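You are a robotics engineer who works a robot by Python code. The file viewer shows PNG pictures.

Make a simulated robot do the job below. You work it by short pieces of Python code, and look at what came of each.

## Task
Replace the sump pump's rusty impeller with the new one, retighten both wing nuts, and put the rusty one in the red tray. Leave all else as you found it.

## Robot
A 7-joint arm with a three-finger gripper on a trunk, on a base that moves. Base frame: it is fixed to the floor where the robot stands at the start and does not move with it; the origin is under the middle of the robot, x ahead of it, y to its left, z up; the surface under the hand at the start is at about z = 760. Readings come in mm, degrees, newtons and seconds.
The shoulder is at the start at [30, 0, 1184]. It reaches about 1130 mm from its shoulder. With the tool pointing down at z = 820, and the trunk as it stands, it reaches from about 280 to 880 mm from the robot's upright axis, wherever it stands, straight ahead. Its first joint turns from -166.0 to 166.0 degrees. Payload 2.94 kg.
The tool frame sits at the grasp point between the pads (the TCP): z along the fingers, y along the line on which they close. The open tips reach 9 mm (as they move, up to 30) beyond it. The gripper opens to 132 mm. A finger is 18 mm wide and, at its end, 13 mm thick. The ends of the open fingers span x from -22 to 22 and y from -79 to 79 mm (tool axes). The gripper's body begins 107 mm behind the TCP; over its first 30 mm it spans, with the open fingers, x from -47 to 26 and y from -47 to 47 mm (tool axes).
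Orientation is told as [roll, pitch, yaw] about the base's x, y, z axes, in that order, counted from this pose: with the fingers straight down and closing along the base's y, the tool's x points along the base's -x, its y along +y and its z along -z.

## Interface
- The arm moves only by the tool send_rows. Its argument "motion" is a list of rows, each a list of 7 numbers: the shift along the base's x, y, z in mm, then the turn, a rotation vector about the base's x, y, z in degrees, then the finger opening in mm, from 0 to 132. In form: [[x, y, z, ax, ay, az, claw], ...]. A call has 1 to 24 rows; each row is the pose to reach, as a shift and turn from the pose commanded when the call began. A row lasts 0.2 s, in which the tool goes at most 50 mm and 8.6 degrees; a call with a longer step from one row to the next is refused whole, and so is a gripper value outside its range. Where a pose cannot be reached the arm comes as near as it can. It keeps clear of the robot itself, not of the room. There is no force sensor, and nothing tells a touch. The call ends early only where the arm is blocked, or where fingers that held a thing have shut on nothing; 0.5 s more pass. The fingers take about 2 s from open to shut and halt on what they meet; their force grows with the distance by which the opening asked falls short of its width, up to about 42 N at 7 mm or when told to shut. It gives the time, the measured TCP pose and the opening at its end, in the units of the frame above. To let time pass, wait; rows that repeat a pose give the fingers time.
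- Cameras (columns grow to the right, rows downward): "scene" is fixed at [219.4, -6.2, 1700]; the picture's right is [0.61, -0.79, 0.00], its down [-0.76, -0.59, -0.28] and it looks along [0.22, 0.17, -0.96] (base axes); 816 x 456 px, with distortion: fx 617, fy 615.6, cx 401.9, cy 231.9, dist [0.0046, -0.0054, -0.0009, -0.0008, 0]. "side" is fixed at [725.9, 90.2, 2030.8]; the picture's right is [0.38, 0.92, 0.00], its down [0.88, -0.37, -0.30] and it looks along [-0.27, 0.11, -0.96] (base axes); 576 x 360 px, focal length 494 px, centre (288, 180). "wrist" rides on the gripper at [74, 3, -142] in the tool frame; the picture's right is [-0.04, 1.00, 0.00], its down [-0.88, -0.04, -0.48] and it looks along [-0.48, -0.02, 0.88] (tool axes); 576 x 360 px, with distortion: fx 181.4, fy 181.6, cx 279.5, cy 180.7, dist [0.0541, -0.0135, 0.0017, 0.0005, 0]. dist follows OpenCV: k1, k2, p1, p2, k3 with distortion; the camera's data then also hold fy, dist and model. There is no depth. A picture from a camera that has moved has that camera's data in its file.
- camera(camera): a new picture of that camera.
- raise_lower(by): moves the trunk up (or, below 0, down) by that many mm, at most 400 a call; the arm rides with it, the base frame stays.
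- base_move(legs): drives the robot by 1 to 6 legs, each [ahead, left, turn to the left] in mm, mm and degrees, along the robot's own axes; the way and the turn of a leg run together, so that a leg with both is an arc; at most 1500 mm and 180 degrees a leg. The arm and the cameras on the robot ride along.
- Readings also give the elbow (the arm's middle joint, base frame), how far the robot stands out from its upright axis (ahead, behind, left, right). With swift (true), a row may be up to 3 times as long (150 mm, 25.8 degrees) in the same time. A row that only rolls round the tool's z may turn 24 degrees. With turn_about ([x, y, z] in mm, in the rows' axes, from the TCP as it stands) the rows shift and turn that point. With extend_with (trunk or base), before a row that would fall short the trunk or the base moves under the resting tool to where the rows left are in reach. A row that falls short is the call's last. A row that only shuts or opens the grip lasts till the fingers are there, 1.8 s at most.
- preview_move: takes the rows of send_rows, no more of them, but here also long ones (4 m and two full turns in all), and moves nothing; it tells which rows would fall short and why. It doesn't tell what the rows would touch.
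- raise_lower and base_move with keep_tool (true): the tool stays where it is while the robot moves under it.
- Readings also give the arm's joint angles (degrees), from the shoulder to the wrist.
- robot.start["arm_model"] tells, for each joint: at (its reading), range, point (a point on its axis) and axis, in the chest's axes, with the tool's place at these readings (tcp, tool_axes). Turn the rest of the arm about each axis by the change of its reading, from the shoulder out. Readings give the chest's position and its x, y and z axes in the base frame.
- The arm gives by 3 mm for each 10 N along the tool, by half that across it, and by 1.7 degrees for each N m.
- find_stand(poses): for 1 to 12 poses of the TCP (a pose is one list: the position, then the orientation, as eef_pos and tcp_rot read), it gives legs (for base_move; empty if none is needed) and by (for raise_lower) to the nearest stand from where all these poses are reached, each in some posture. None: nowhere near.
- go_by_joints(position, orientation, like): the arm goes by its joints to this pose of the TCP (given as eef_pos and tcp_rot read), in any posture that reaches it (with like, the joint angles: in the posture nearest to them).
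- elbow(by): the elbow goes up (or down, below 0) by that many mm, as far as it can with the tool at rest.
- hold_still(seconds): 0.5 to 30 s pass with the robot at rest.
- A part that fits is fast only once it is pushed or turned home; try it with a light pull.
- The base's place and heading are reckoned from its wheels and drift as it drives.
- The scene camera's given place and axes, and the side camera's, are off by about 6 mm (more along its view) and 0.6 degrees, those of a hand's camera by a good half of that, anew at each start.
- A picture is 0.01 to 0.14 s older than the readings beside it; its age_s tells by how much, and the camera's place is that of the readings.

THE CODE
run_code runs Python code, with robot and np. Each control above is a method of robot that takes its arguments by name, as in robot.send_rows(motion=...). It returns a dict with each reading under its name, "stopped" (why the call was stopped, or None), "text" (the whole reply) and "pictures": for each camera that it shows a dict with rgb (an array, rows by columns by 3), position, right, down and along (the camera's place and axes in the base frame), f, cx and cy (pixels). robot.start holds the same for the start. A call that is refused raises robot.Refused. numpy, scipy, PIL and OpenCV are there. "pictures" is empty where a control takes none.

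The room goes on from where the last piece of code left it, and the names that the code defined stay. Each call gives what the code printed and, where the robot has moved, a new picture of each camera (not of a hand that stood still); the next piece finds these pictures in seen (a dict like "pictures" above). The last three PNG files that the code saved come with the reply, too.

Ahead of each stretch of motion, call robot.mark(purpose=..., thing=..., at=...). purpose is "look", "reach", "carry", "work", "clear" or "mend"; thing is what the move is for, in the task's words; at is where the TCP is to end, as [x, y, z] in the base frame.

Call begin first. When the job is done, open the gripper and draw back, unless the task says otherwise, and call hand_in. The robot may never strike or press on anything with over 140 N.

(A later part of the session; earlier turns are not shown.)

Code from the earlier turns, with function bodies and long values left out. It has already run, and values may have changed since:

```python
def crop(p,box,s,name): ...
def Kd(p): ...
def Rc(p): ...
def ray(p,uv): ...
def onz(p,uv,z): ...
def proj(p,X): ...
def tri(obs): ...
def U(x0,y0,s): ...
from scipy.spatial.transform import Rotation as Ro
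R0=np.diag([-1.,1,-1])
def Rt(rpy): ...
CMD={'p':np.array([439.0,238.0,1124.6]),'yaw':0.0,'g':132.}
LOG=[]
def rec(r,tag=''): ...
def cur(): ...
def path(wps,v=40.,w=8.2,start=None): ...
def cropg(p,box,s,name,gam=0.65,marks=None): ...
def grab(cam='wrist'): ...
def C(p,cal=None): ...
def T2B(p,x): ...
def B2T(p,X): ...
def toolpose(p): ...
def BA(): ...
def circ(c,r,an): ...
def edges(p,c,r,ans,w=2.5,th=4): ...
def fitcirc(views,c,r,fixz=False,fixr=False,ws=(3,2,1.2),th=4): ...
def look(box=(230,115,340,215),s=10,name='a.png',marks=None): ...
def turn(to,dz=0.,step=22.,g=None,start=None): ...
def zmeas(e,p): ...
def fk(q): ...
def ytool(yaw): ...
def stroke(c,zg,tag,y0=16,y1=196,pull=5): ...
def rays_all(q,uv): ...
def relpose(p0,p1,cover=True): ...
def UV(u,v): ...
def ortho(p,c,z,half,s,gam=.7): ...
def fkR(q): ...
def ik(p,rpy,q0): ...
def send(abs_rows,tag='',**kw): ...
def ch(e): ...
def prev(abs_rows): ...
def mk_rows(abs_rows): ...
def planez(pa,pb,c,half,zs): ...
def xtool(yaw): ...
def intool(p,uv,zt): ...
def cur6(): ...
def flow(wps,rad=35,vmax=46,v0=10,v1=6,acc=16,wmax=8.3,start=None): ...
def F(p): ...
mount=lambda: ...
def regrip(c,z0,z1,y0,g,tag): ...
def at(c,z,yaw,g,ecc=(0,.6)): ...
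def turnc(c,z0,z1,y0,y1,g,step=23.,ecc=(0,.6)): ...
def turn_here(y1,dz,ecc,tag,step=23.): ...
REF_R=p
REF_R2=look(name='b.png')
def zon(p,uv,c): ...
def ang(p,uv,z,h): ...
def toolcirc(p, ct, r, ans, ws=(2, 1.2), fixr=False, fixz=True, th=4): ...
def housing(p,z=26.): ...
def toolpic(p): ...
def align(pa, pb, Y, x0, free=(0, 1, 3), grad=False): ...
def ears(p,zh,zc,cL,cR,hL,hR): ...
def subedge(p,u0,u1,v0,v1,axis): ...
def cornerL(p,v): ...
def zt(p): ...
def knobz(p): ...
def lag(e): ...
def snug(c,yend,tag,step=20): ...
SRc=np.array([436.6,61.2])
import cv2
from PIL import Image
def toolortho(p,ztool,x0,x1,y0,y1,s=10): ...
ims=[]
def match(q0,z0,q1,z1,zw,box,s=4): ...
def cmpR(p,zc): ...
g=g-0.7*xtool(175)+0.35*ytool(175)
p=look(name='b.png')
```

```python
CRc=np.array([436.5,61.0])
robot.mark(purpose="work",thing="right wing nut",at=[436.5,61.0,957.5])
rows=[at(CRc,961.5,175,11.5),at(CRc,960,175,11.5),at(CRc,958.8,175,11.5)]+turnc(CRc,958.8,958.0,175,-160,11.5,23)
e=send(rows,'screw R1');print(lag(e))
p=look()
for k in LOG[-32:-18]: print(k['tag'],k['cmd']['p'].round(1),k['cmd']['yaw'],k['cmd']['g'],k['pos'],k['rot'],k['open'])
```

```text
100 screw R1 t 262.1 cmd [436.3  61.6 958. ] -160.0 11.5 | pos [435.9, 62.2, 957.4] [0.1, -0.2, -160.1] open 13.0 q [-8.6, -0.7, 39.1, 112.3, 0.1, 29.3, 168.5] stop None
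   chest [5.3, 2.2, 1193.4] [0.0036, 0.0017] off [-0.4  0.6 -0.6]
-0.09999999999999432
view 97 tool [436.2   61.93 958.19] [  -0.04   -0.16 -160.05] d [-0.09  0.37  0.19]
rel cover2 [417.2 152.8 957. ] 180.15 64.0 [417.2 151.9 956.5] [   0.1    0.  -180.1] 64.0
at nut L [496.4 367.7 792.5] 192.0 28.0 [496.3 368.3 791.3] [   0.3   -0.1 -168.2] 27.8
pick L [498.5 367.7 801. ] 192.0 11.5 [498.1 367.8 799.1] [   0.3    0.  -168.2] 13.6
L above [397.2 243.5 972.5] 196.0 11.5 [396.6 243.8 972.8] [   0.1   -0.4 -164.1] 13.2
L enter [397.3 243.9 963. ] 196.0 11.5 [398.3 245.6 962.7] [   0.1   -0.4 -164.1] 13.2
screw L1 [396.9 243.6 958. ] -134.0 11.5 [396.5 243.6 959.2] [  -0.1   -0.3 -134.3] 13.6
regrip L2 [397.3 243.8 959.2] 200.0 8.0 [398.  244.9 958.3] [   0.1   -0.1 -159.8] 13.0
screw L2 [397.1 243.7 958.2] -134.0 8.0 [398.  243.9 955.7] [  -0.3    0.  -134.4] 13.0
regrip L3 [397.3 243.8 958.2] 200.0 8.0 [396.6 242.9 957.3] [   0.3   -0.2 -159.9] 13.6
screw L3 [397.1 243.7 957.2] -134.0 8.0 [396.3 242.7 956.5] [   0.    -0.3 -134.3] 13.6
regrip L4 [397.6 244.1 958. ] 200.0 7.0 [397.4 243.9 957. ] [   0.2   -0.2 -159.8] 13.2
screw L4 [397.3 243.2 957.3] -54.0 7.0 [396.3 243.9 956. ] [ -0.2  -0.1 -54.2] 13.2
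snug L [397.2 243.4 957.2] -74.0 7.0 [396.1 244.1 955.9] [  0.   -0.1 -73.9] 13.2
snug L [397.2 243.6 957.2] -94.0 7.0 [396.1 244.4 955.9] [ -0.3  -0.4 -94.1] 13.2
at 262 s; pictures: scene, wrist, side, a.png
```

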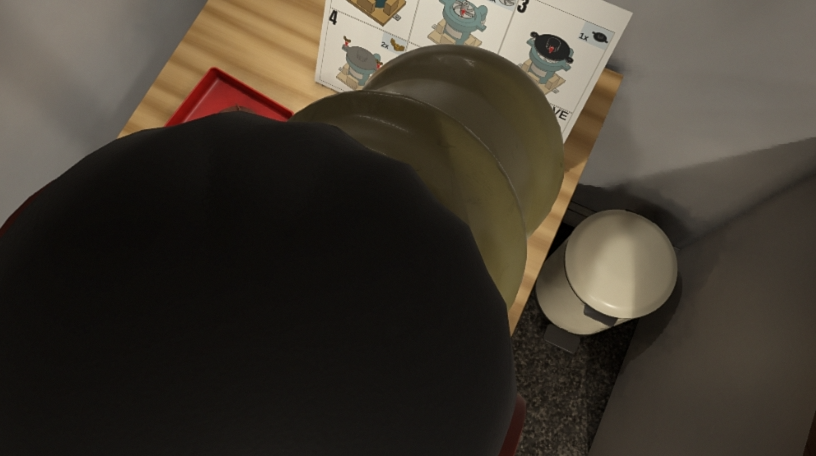

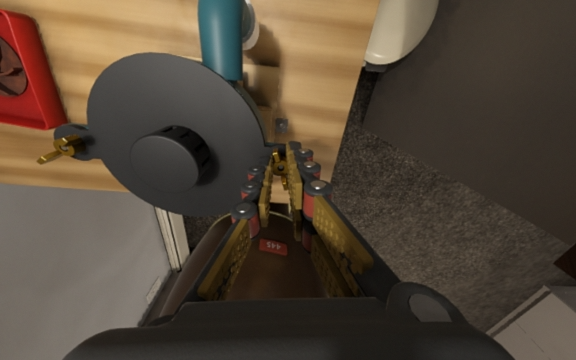

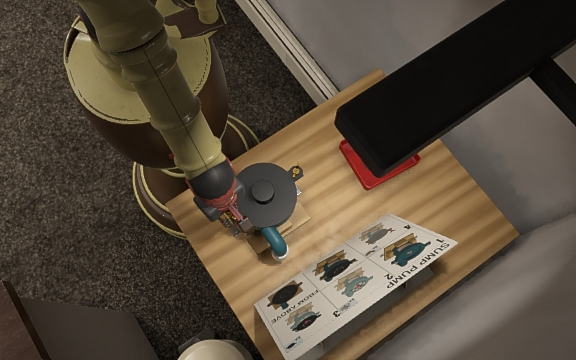

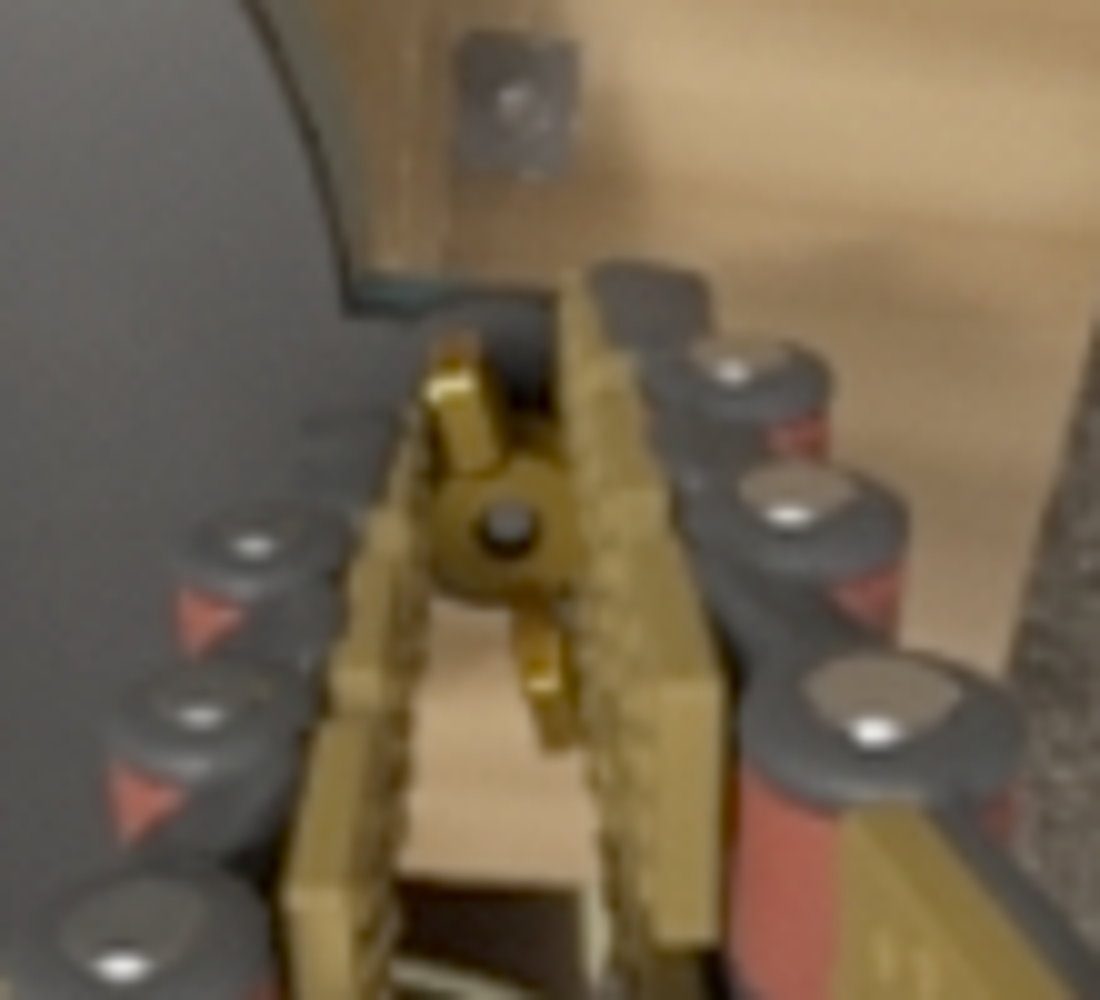

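```python
e,p=regrip(CRc,CMD['p'][2],959.0,176,8,'regrip R2')
```

```text
101 regrip R2 t 268.6 cmd [436.5  61.6 959. ] 176.0 8.0 | pos [435.8, 62.5, 956.9] [0.1, -0.1, 176.0] open 13.0 q [-8.6, -0.7, 39.0, 112.4, -0.1, 29.1, -167.3] stop None
   chest [5.5, 2.2, 1193.3] [0.0038, 0.0016] off [-0.7  0.9 -2.1]
view 98 tool [436.33  61.78 957.34] [  0.11  -0.05 176.08] d [-0.22  0.18 -1.66]
at 269 s; pictures: scene, wrist, side, b.png
```

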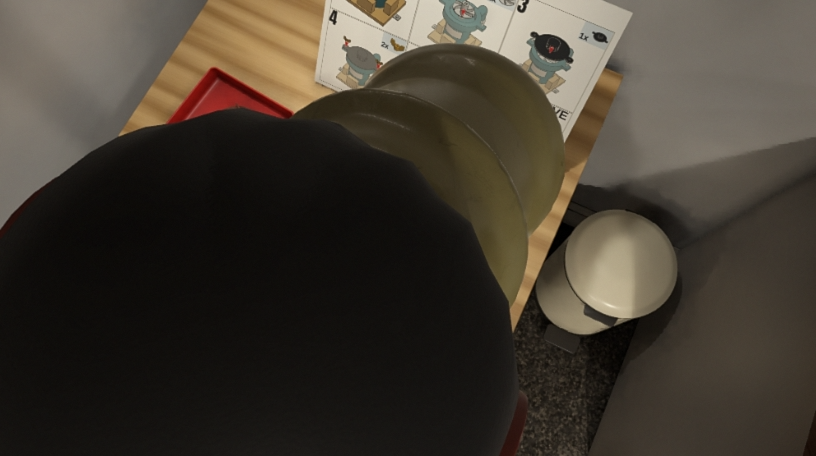

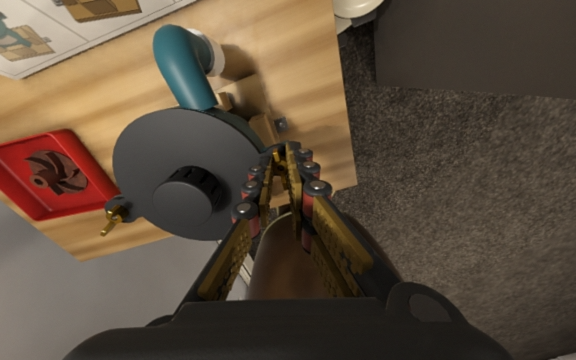

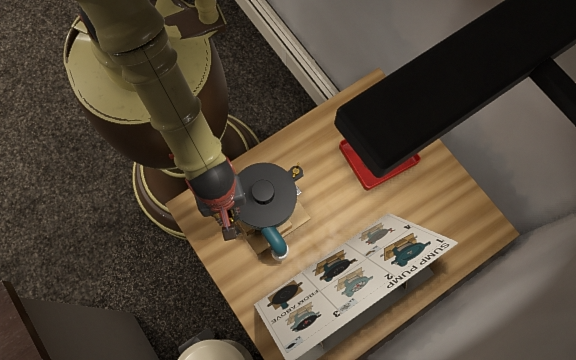

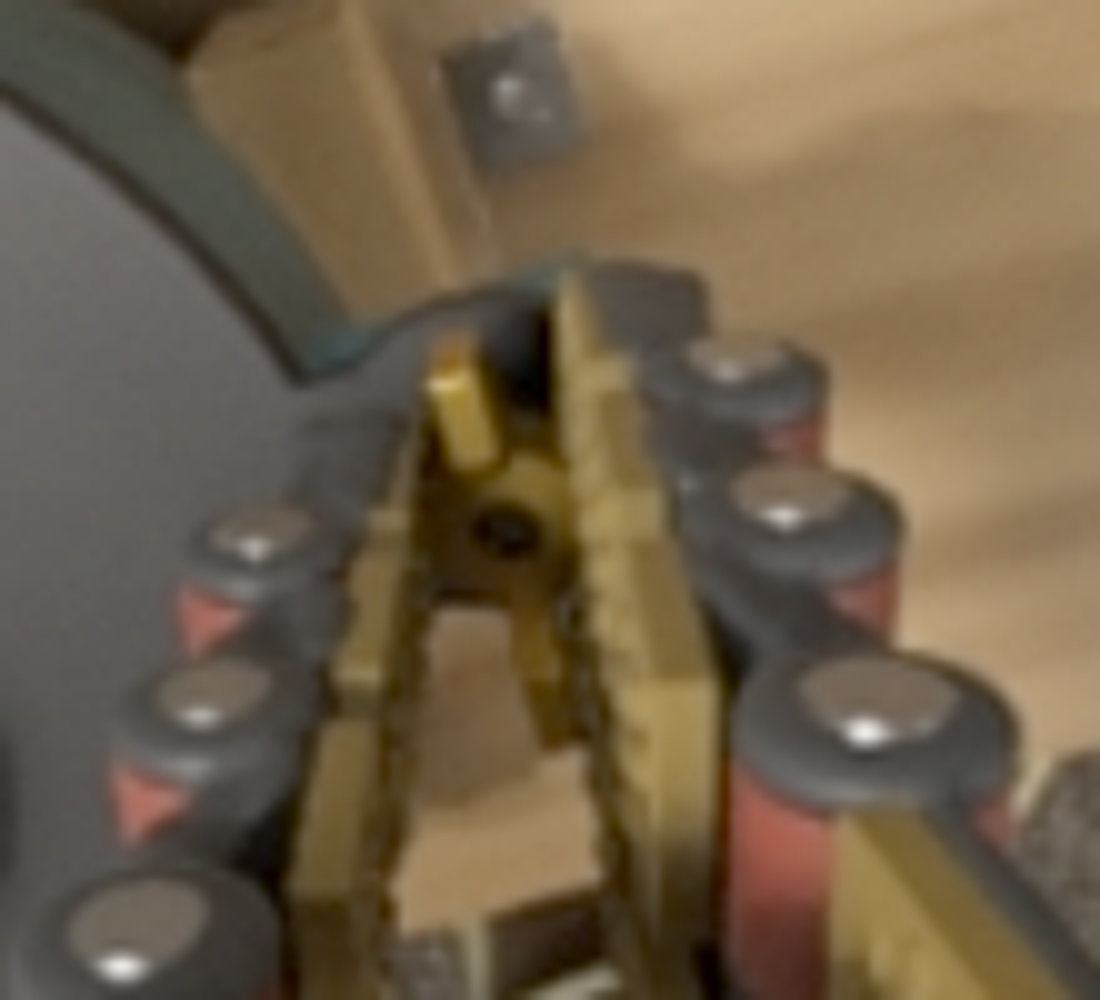

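```python
e=send(turnc(CRc,959.0,958.0,176,-160,8,23),'screw R2');print(lag(e))
p=look()
if e['open']<14.3 and abs(lag(e))<0.8:
    e,p=regrip(CRc,CMD['p'][2],958.3,176,8,'regrip R3')
for k in LOG[:45]: print(k['tag'],k['cmd']['p'].round(1),round(k['cmd']['yaw']),k['cmd']['g'],k['pos'][2],k['rot'][2],k['open'])
```

```text
102 screw R2 t 272.4 cmd [436.3  61.6 958. ] -160.0 8.0 | pos [435.7, 62.0, 956.8] [-0.2, 0.0, -160.2] open 13.0 q [-8.4, -0.4, 38.9, 112.4, 0.5, 29.1, 168.1] stop None
   chest [4.8, 2.0, 1193.4] [0.0032, 0.0015] off [-0.6  0.4 -1.2]
-0.19999999999998863
view 99 tool [436.38  60.48 955.84] [  -0.15   -0.04 -160.12] d [ 0.09 -1.08 -2.16]
103 regrip R3 t 279.0 cmd [436.5  61.6 958.3] 176.0 8.0 | pos [435.7, 62.2, 956.9] [0.0, -0.3, 176.2] open 13.7 q [-8.5, -0.2, 38.7, 112.4, 0.3, 29.2, -167.9] stop None
   chest [3.9, 2.3, 1194.6] [0.0032, 0.0017] off [-0.8  0.6 -1.4]
view 100 tool [436.35  61.22 956.71] [ -0.09  -0.17 176.14] d [-0.19 -0.38 -1.59]
above L [ 399.  241. 1020.] -78 36.0 1020.0 -78.1 35.9
grip L [398.2 242.6 958. ] -78 0.0 959.1 -78.1 13.6
unscrew L1 [398.2 242.6 959. ] 196 0.0 960.2 -164.1 13.4
pull L1 [398.2 242.6 963. ] 196 0.0 960.2 -164.1 13.4
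regrip L [398.2 242.6 959. ] 16 0.0 961.9 16.0 13.2
unscrew L2 [398.2 242.6 963. ] 196 0.0 962.5 -164.3 13.1
back L [398.2 242.6 959.7] 6 46.0 961.9 5.9 45.5
grip L3 [399.7 244.3 958. ] 6 0.0 959.5 6.0 13.4
unscrew L3 [399.7 244.3 962.5] 196 0.0 961.3 -163.7 13.4
regrip L4 [399.7 244.3 959. ] 16 0.0 961.7 15.8 13.4
unscrew L4 [399.7 244.3 963.5] 196 0.0 961.9 -164.0 13.4
regrip L5 [400.4 244.3 959.2] 16 0.0 961.8 15.9 13.6
unscrew L5 [400.  245.7 964.2] 196 0.0 963.4 -164.0 13.6
regrip L6 [400.2 244.3 959.6] 16 0.0 961.4 15.9 13.6
unscrew L6 [399.8 245.7 966.1] 196 0.0 962.4 -163.8 13.6
regrip L7 [399.7 244.  960.2] 16 0.0 963.3 15.9 13.2
unscrew L7 [399.3 245.4 966.2] 196 0.0 962.8 -164.0 13.2
regrip L8 [399.7 244.  960.7] 16 0.0 964.3 15.7 13.2
unscrew L8 [399.3 245.4 966.7] 196 0.0 969.2 -164.0 13.2
set L [495.7 372.7 792. ] 192 0.0 989.8 -166.2 0.0
over fallen [408.6 381.  822. ] -100 48.0 820.9 -100.2 49.0
down fallen [408.3 377.2 790. ] -100 42.0 788.8 -100.2 41.8
touch [408.3 377.2 787. ] -100 42.0 788.7 -100.2 42.4
pinch [408.3 377.2 796. ] -100 34.3 795.3 -100.3 37.2
tilt nut [252.7 513.8 795. ] -78 34.3 794.3 -78.4 37.2
release nut [252.7 513.8 791.8] -78 47.0 790.3 -78.5 46.9
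over standing L [250.2 526.2 825. ] -4 30.0 823.9 -3.7 29.2
test grip [249.4 526.7 800. ] -4 12.0 800.7 -3.7 13.4
set L [496.7 366.3 792.3] 12 12.0 792.8 12.2 13.4
rel L [496.7 366.3 791.4] 12 28.0 792.4 12.2 28.6
over R [436.   61.7 984. ] -78 30.0 984.1 -78.1 28.6
grip R [436.2  60.8 956.2] -78 0.0 954.4 -78.0 13.0
unscrew R1 [437.   61.6 957. ] 174 0.0 955.0 174.3 13.0
regrip R2 [436.7  61.8 957.2] -160 8.0 956.9 -159.9 13.5
unscrew R2 [437.   61.  958.2] 174 8.0 958.0 173.7 13.5
regrip R3 [434.9  61.2 957.6] -160 8.0 955.8 -159.8 13.4
unscrew R3 [436.1  61.1 958.6] 174 8.0 958.3 174.1 13.4
regrip R4 [435.1  61.3 958.6] -160 8.0 958.2 -160.3 13.6
unscrew R4 [436.1  61.1 959.6] 174 8.0 959.8 174.3 13.6
regrip R5 [435.6  60.2 959.3] -20 11.5 959.2 -20.2 13.6
unscrew R5 [436.6  61.2 963.3] 175 11.5 962.9 175.2 13.6
lift R [436.6  61.2 988. ] 175 11.5 987.6 175.0 13.6
set R [512.5 311.4 791. ] 192 11.5 790.9 -168.0 13.6
rel R [512.5 311.4 791. ] 192 27.0 791.0 -168.0 26.8
at knob [416.6 152.1 958. ] 180 66.0 956.8 -179.9 65.6
at 279 s; pictures: scene, wrist, side, a.png, b.png
```

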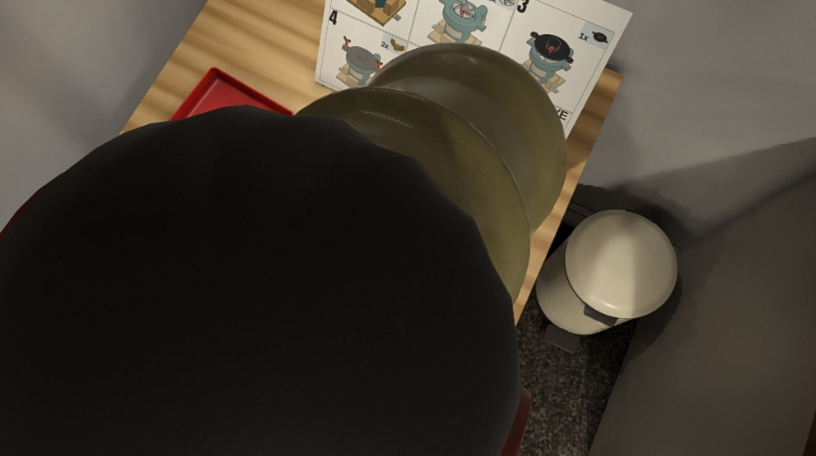

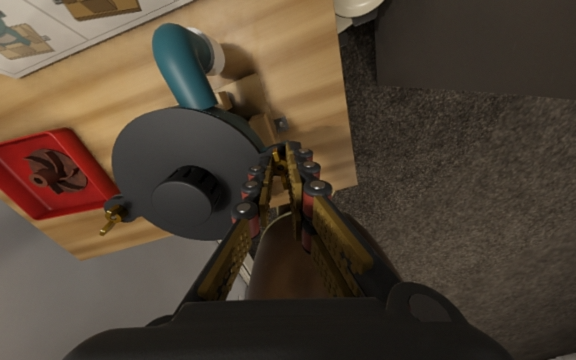

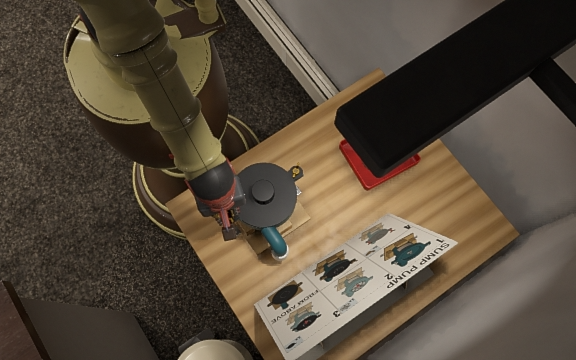

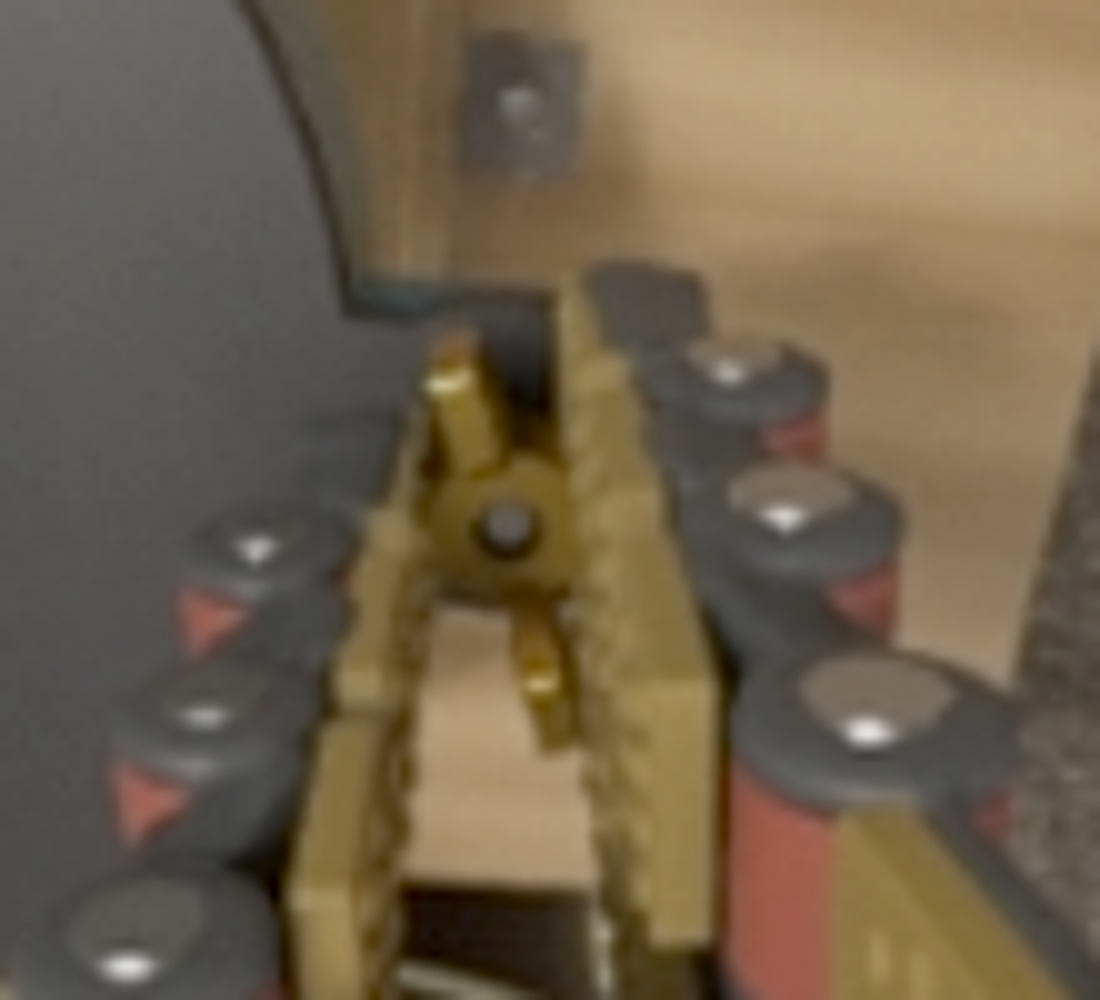

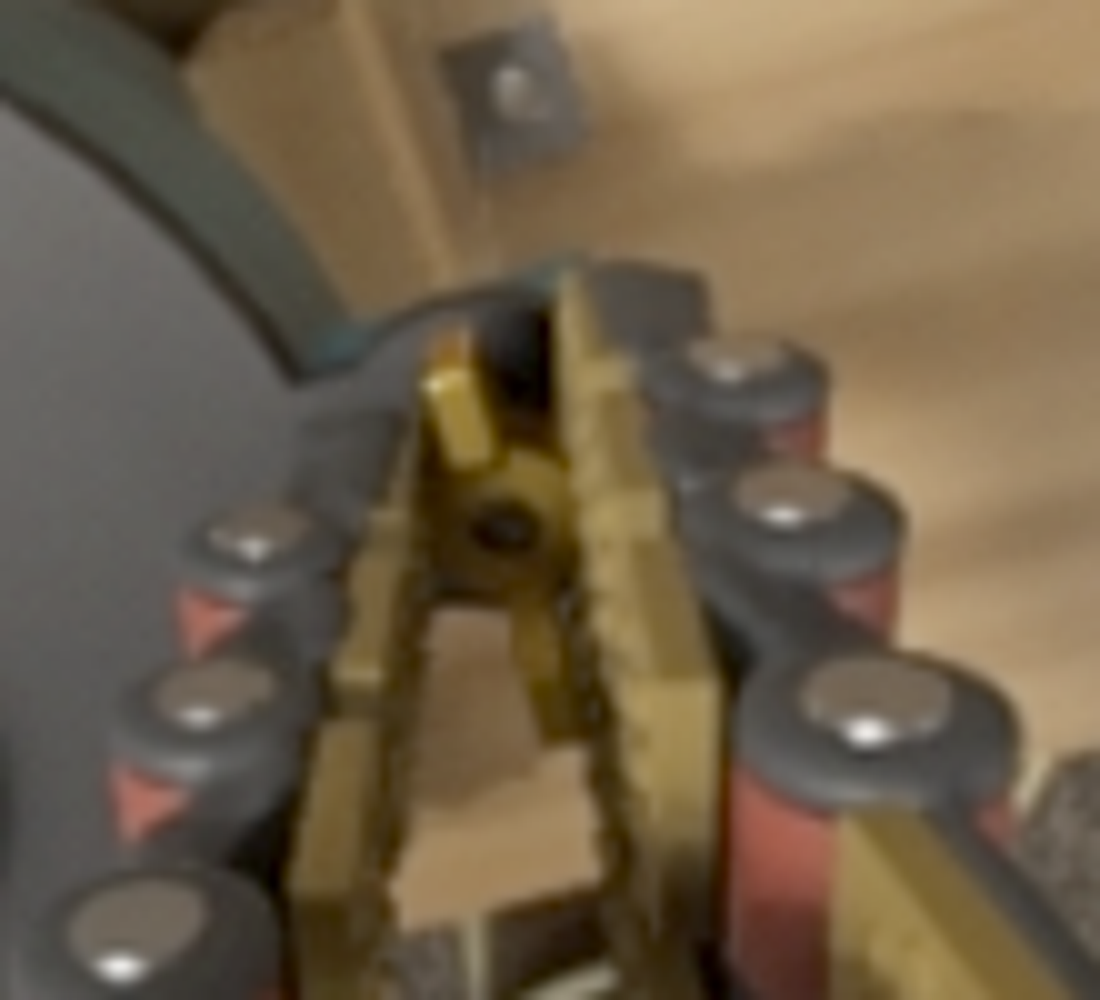

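```python
e=send(turnc(CRc,958.3,957.3,176,-160,8,23),'screw R3');print(lag(e))
p=look()
if e['open']<14.3 and abs(lag(e))<0.6:
    e,p=regrip(CRc,CMD['p'][2],958.0,176,8,'regrip R4')
    if e['open']<14.3 and abs(lag(e))<0.6:
        e=send(turnc(CRc,958.0,957.1,176,-160,8,23),'screw R4');print(lag(e))
        p=look(name='c.png')
```

```text
104 screw R3 t 282.6 cmd [436.3  61.6 957.3] -160.0 8.0 | pos [436.8, 62.6, 955.3] [-0.2, -0.1, -160.1] open 13.0 q [-8.5, -0.3, 38.9, 112.4, 0.4, 28.9, 168.1] stop None
   chest [4.3, 1.8, 1194.7] [0.0035, 0.0014] off [ 0.5  1.  -2. ]
-0.09999999999999432
view 101 tool [435.73  61.44 955.37] [  -0.19   -0.06 -160.01] d [-0.56 -0.12 -1.93]
105 regrip R4 t 289.6 cmd [436.5  61.6 958. ] 176.0 8.0 | pos [437.2, 63.0, 955.5] [0.2, 0.0, 176.1] open 13.0 q [-8.7, -0.2, 38.7, 112.5, -0.1, 29.0, -167.4] stop None
   chest [3.9, 1.9, 1194.5] [0.0037, 0.0015] off [ 0.7  1.4 -2.5]
view 102 tool [437.34  61.4  956.24] [  0.17  -0.2  176.12] d [ 0.8  -0.2  -1.76]
106 screw R4 t 293.2 cmd [436.3  61.6 957.1] -160.0 8.0 | pos [436.3, 61.8, 955.0] [-0.1, -0.1, -160.1] open 13.0 q [-8.6, -0.3, 38.8, 112.5, 0.2, 28.9, 168.5] stop None
   chest [4.2, 1.9, 1194.5] [0.004, 0.0014] off [ 0.   0.2 -2.1]
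-0.09999999999999432
view 103 tool [436.35  61.22 955.6 ] [  -0.15   -0.09 -160.1 ] d [ 0.06 -0.34 -1.5 ]
at 293 s; pictures: scene, wrist, side, a.png, b.png, c.png
```

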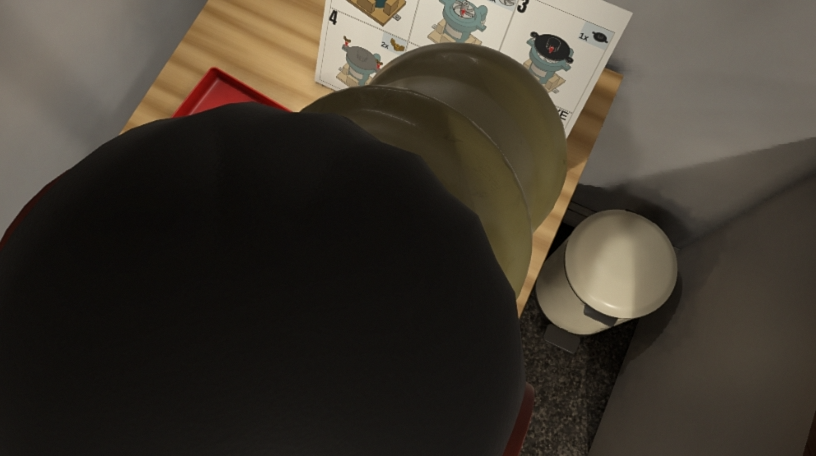

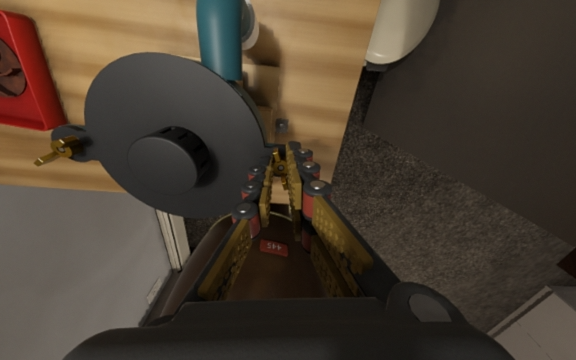

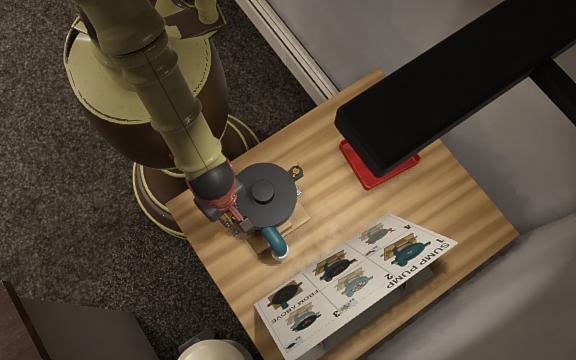

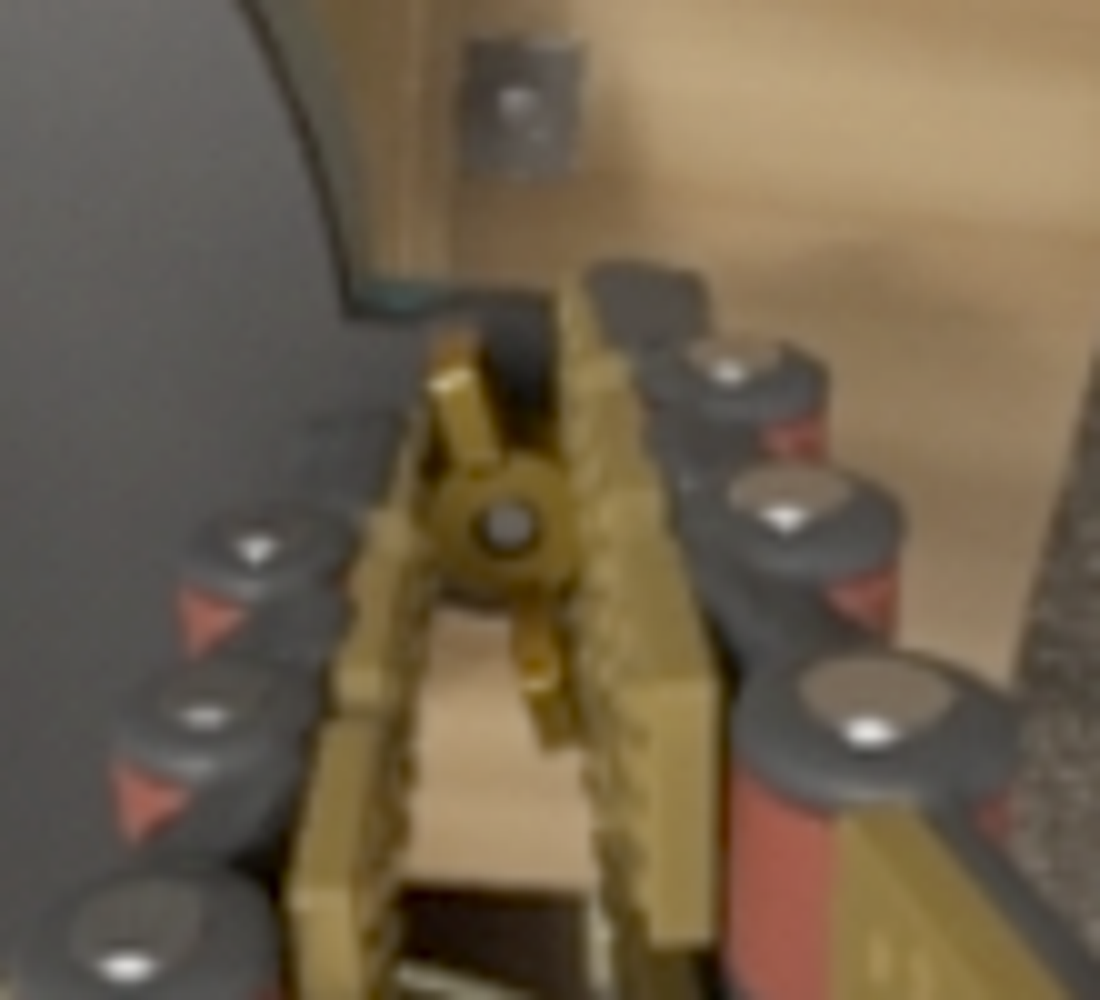

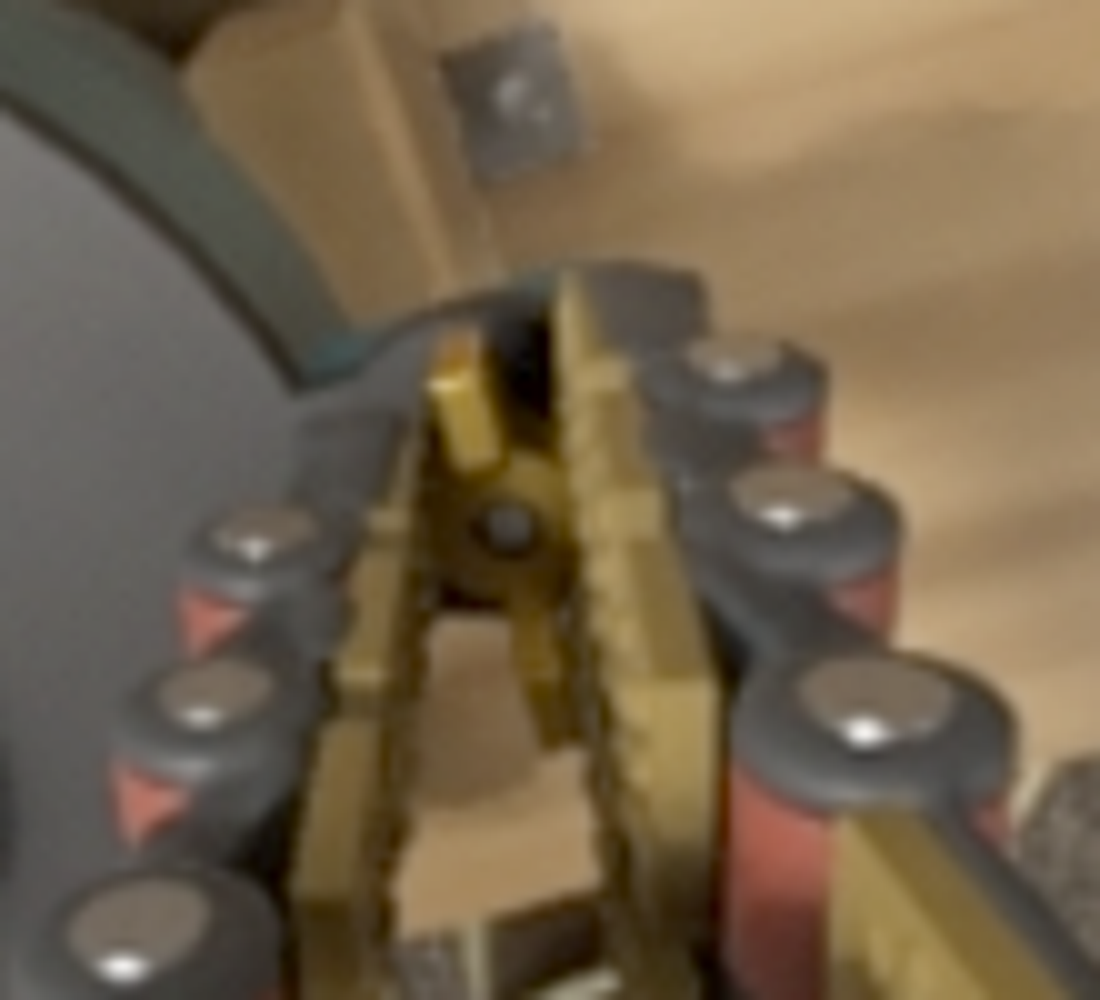

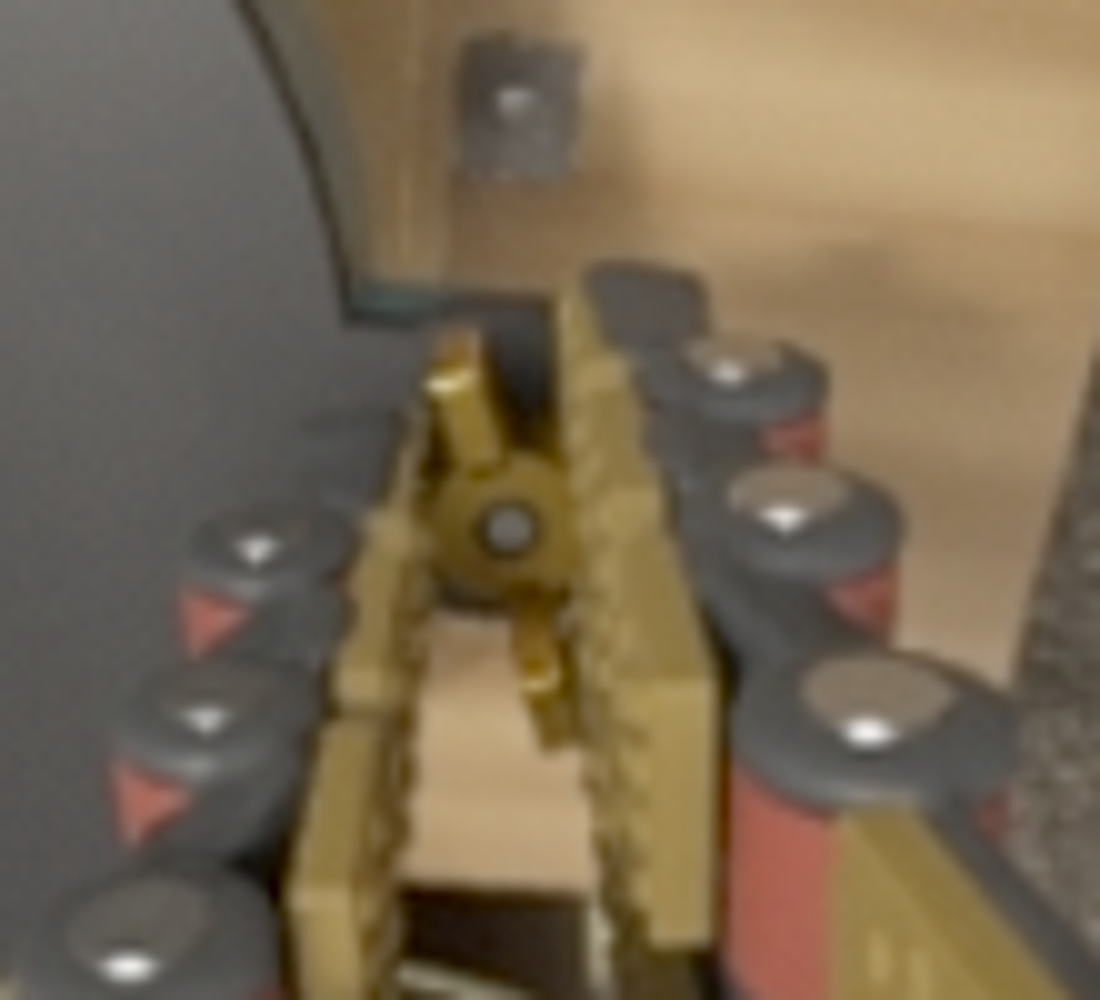

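```python
e,p=regrip(CRc,CMD['p'][2],958.2,18,0,'regrip R5')
if e['open']<14.3 and abs(lag(e))<0.8:
    e=send(turnc(CRc,958.2,958.0,18,-42,0,20),'screw R5');print(lag(e))
    if e['open']<14.3 and lag(e)<1.0:
        print(snug(CRc,-72,'snug R',15))
    p=look()
```

```text
107 regrip R5 t 298.0 cmd [436.7  60.4 958.2] 18.0 0.0 | pos [436.4, 60.5, 958.3] [-0.1, -0.2, 18.1] open 13.0 q [-8.5, -0.6, 38.7, 112.7, -0.3, 28.8, -9.3] stop None
   chest [4.2, 1.6, 1192.7] [0.0032, 0.0012] off [-0.3  0.1  0.1]
view 104 tool [436.49  60.98 959.15] [-0.24 -0.27 18.11] d [-0.2   0.55  0.95]
108 screw R5 t 299.2 cmd [436.1  60.6 958. ] -42.0 0.0 | pos [435.9, 60.5, 958.2] [-0.2, -0.1, -41.5] open 13.0 q [-8.5, -0.5, 38.7, 112.5, -0.3, 29.2, 50.3] stop None
   chest [4.1, 1.9, 1192.7] [0.0032, 0.0014] off [-0.2 -0.1  0.2]
0.5
109 snug R t 300.0 cmd [436.   60.7 958. ] -57.0 0.0 | pos [436.2, 60.8, 959.1] [-0.2, -0.2, -56.1] open 13.0 q [-8.6, -0.5, 38.7, 112.5, -0.3, 29.1, 65.0] stop None
   chest [4.2, 2.0, 1192.7] [0.0032, 0.0015] off [0.2 0.1 1.1]
110 snug R t 300.7 cmd [435.9  60.8 957.9] -72.0 0.0 | pos [436.2, 61.1, 959.1] [0.0, -0.2, -70.5] open 13.7 q [-8.7, -0.6, 38.7, 112.5, -0.6, 29.1, 79.7] stop None
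   chest [4.2, 2.0, 1192.7] [0.0033, 0.0015] off [0.3 0.3 1.2]
True
view 105 tool [436.87  60.76 958.62] [ -0.09  -0.26 -70.49] d [ 0.94 -0.06  0.7 ]
at 301 s; pictures: scene, wrist, side, b.png, a.png
```

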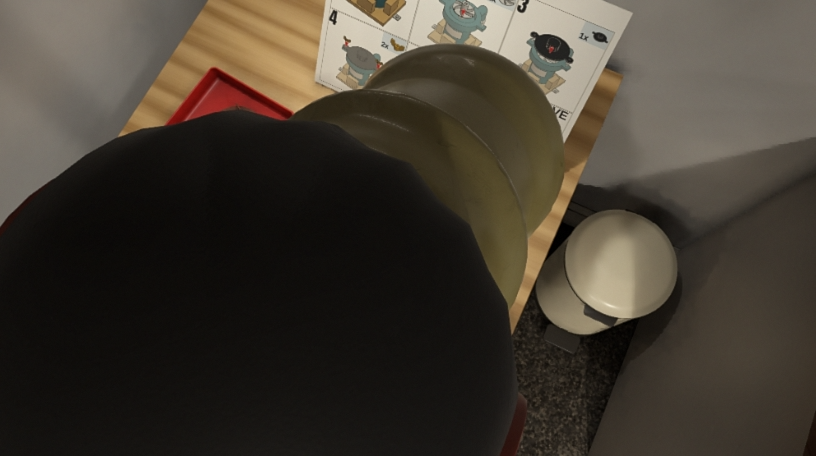

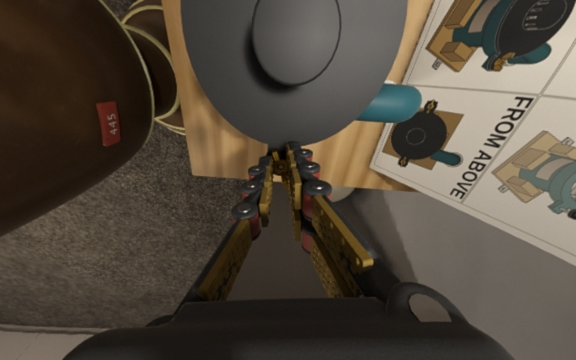

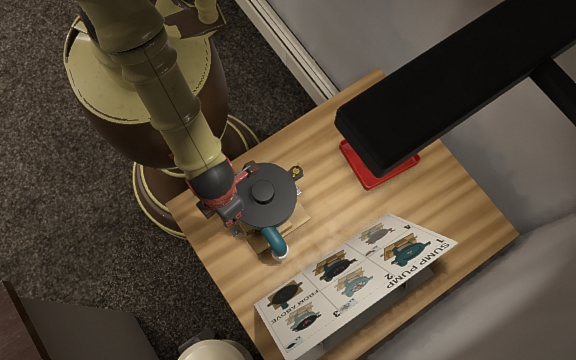

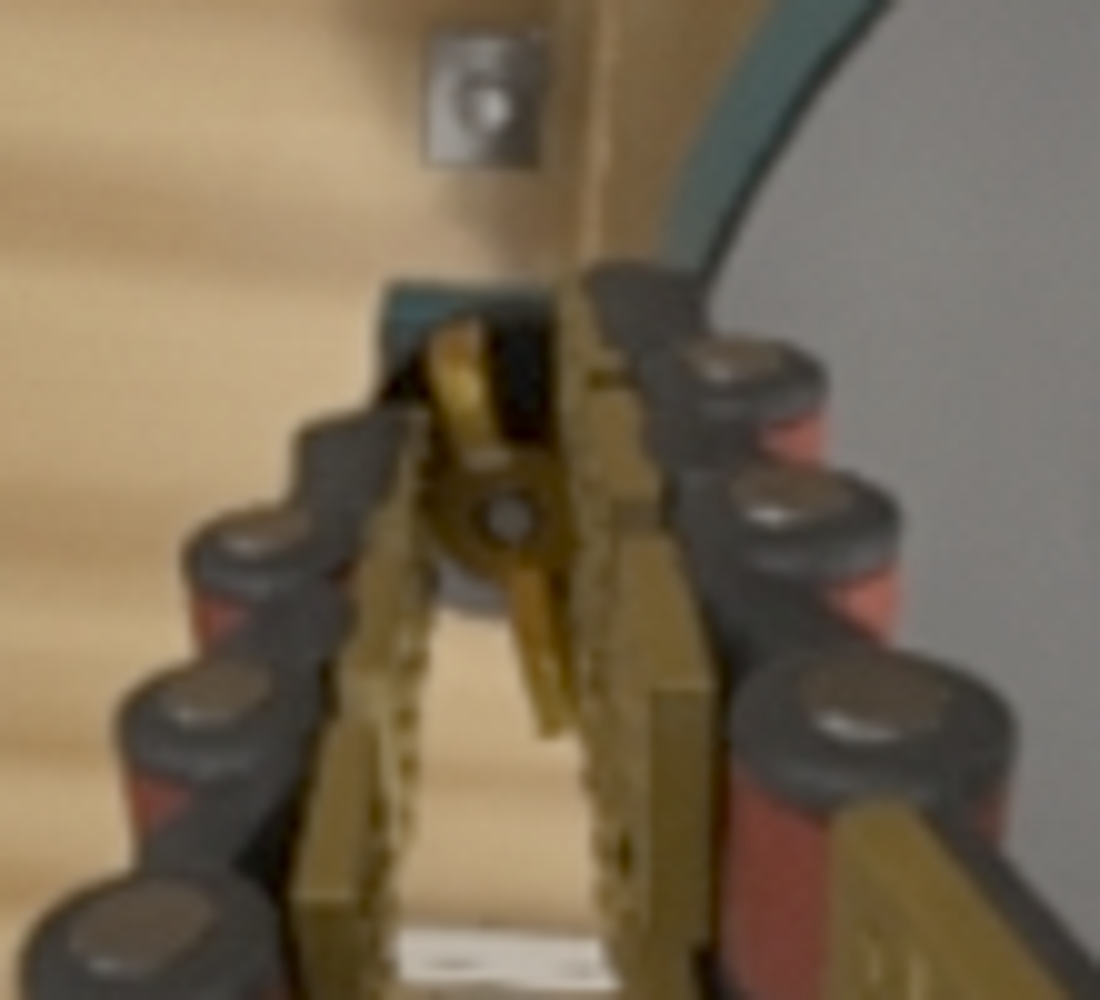

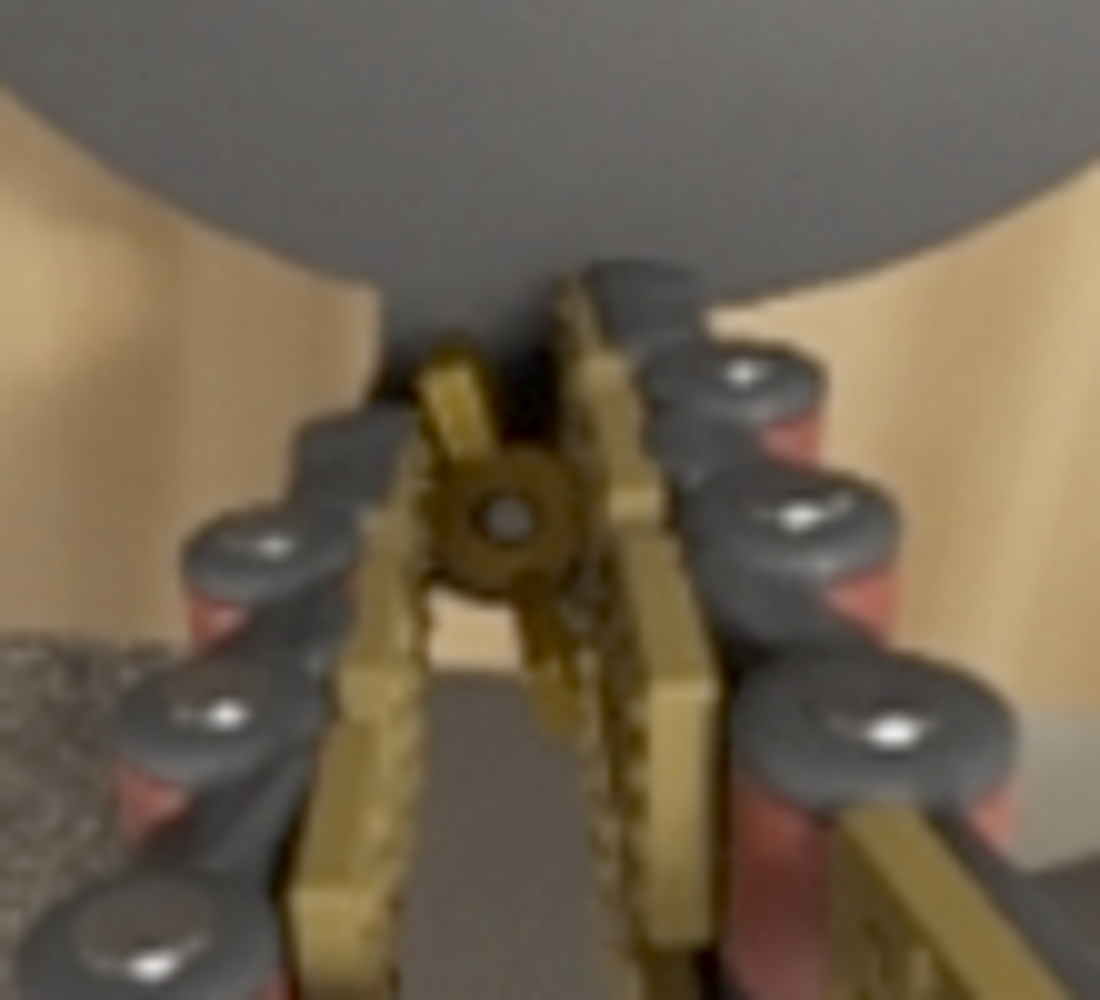

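```python
e=send([at(CRc,957.9,-76,0),at(CRc,957.9,-80,0),at(CRc,957.9,-83,0)],'R last');print(lag(e),e['open'])
p=look()
```

```text
111 R last t 301.6 cmd [435.9  60.9 957.9] -83.0 0.0 | pos [437.7, 63.1, 957.0] [-0.3, -0.3, -81.6] open 15.4 q [-8.7, -0.4, 38.7, 112.3, -0.6, 29.3, 90.8] stop None
   chest [4.2, 0.4, 1194.0] [0.0034, 0.0016] off [ 1.8  2.2 -0.9]
1.4000000000000057 15.4
view 106 tool [437.06  61.66 958.18] [ -0.17  -0.3  -81.65] d [1.16 0.73 0.28]
at 302 s; pictures: scene, wrist, side, a.png
```

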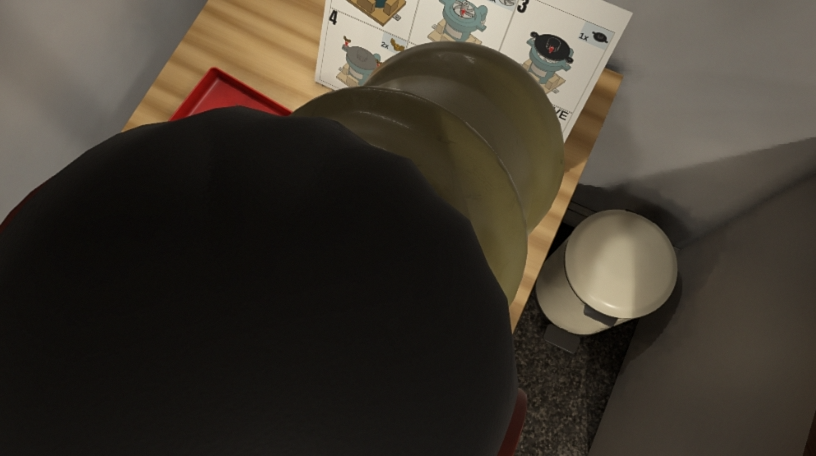

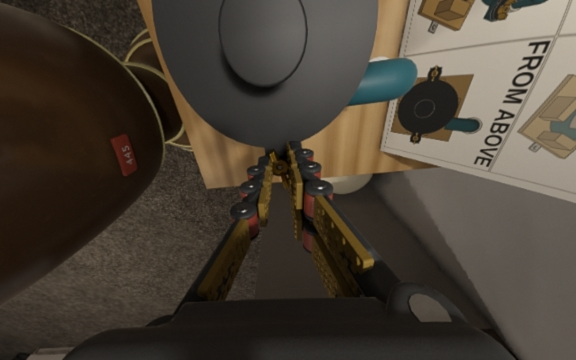

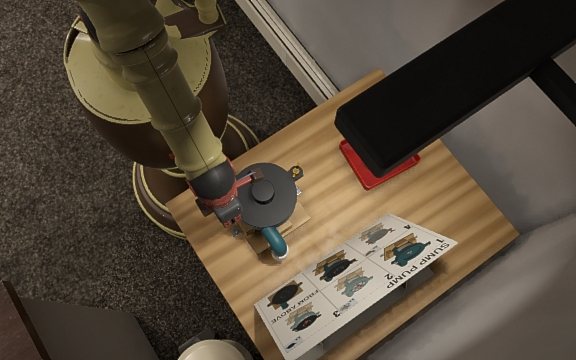

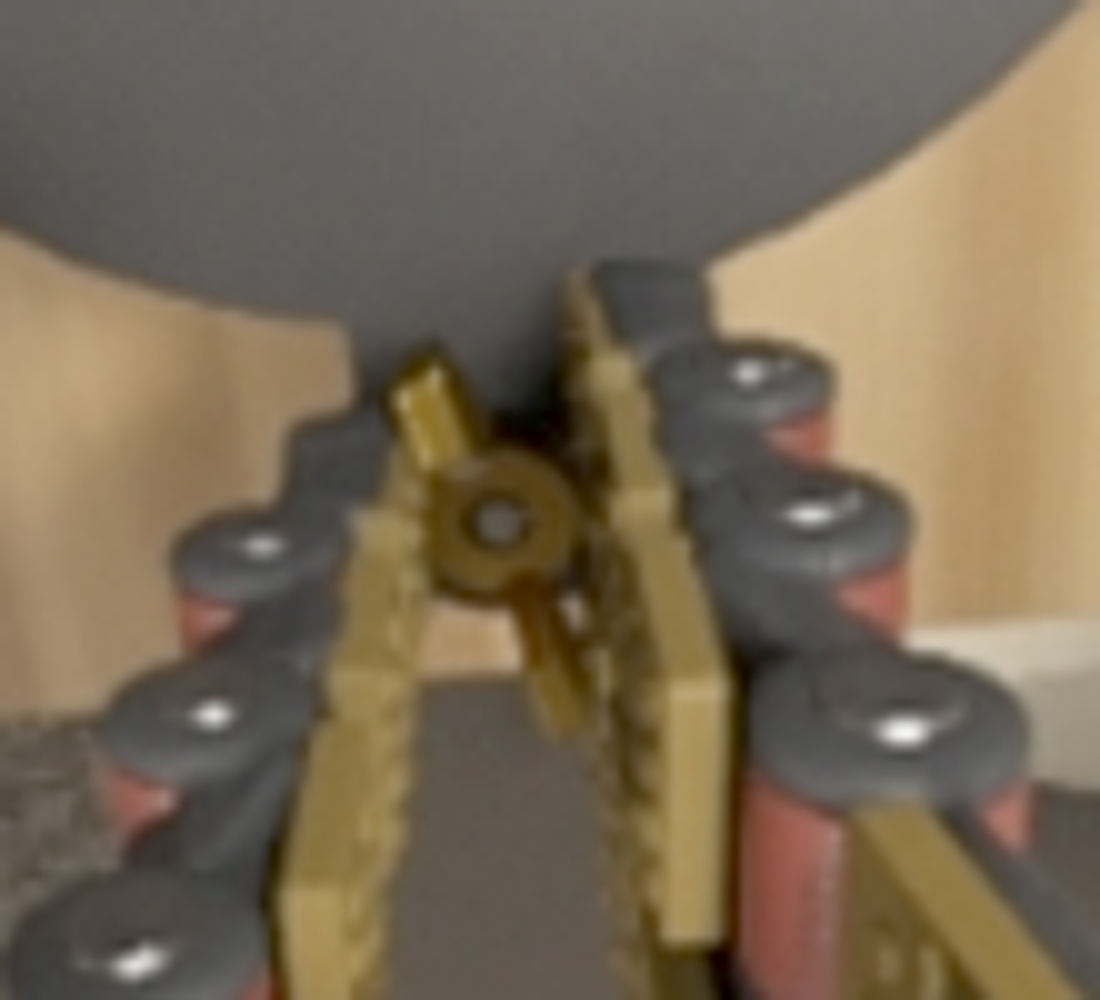

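```python
c0=CMD['p'].copy()
robot.mark(purpose="clear",thing="right wing nut",at=[439,238,1125])
rows=[np.r_[cur()[:4],44,0]]+flow([[c0[0],c0[1],1040,-83,60],[439,238,1125,-78,120]],rad=[45],vmax=40,v0=8,v1=6,acc=12,start=np.r_[cur()[:4],44])
print(len(rows));print(robot.preview_move(motion=mk_rows(rows)[0])['text'])
e=send(rows,'clear')
ps=grab('scene');pd=grab('side');pw=grab()
cropg(ps,(140,40,520,330),3,'a.png')
cropg(pd,(200,120,440,280),5,'b.png')
cropg(pw,(180,20,380,280),4,'c.png')
```

```text
12
every row is in reach
112 clear t 305.1 cmd [ 439.  238. 1125.] -78.0 120.0 | pos [440.1, 240.2, 1124.0] [-0.2, -0.1, -78.4] open 118.0 q [-30.2, -3.0, 26.1, 103.5, 0.0, 53.4, 108.5] stop None
   chest [4.7, 2.6, 1193.8] [0.0032, 0.0025] off [ 1.1  2.2 -1. ]
at 305 s; pictures: scene, wrist, side, a.png, b.png, c.png
```

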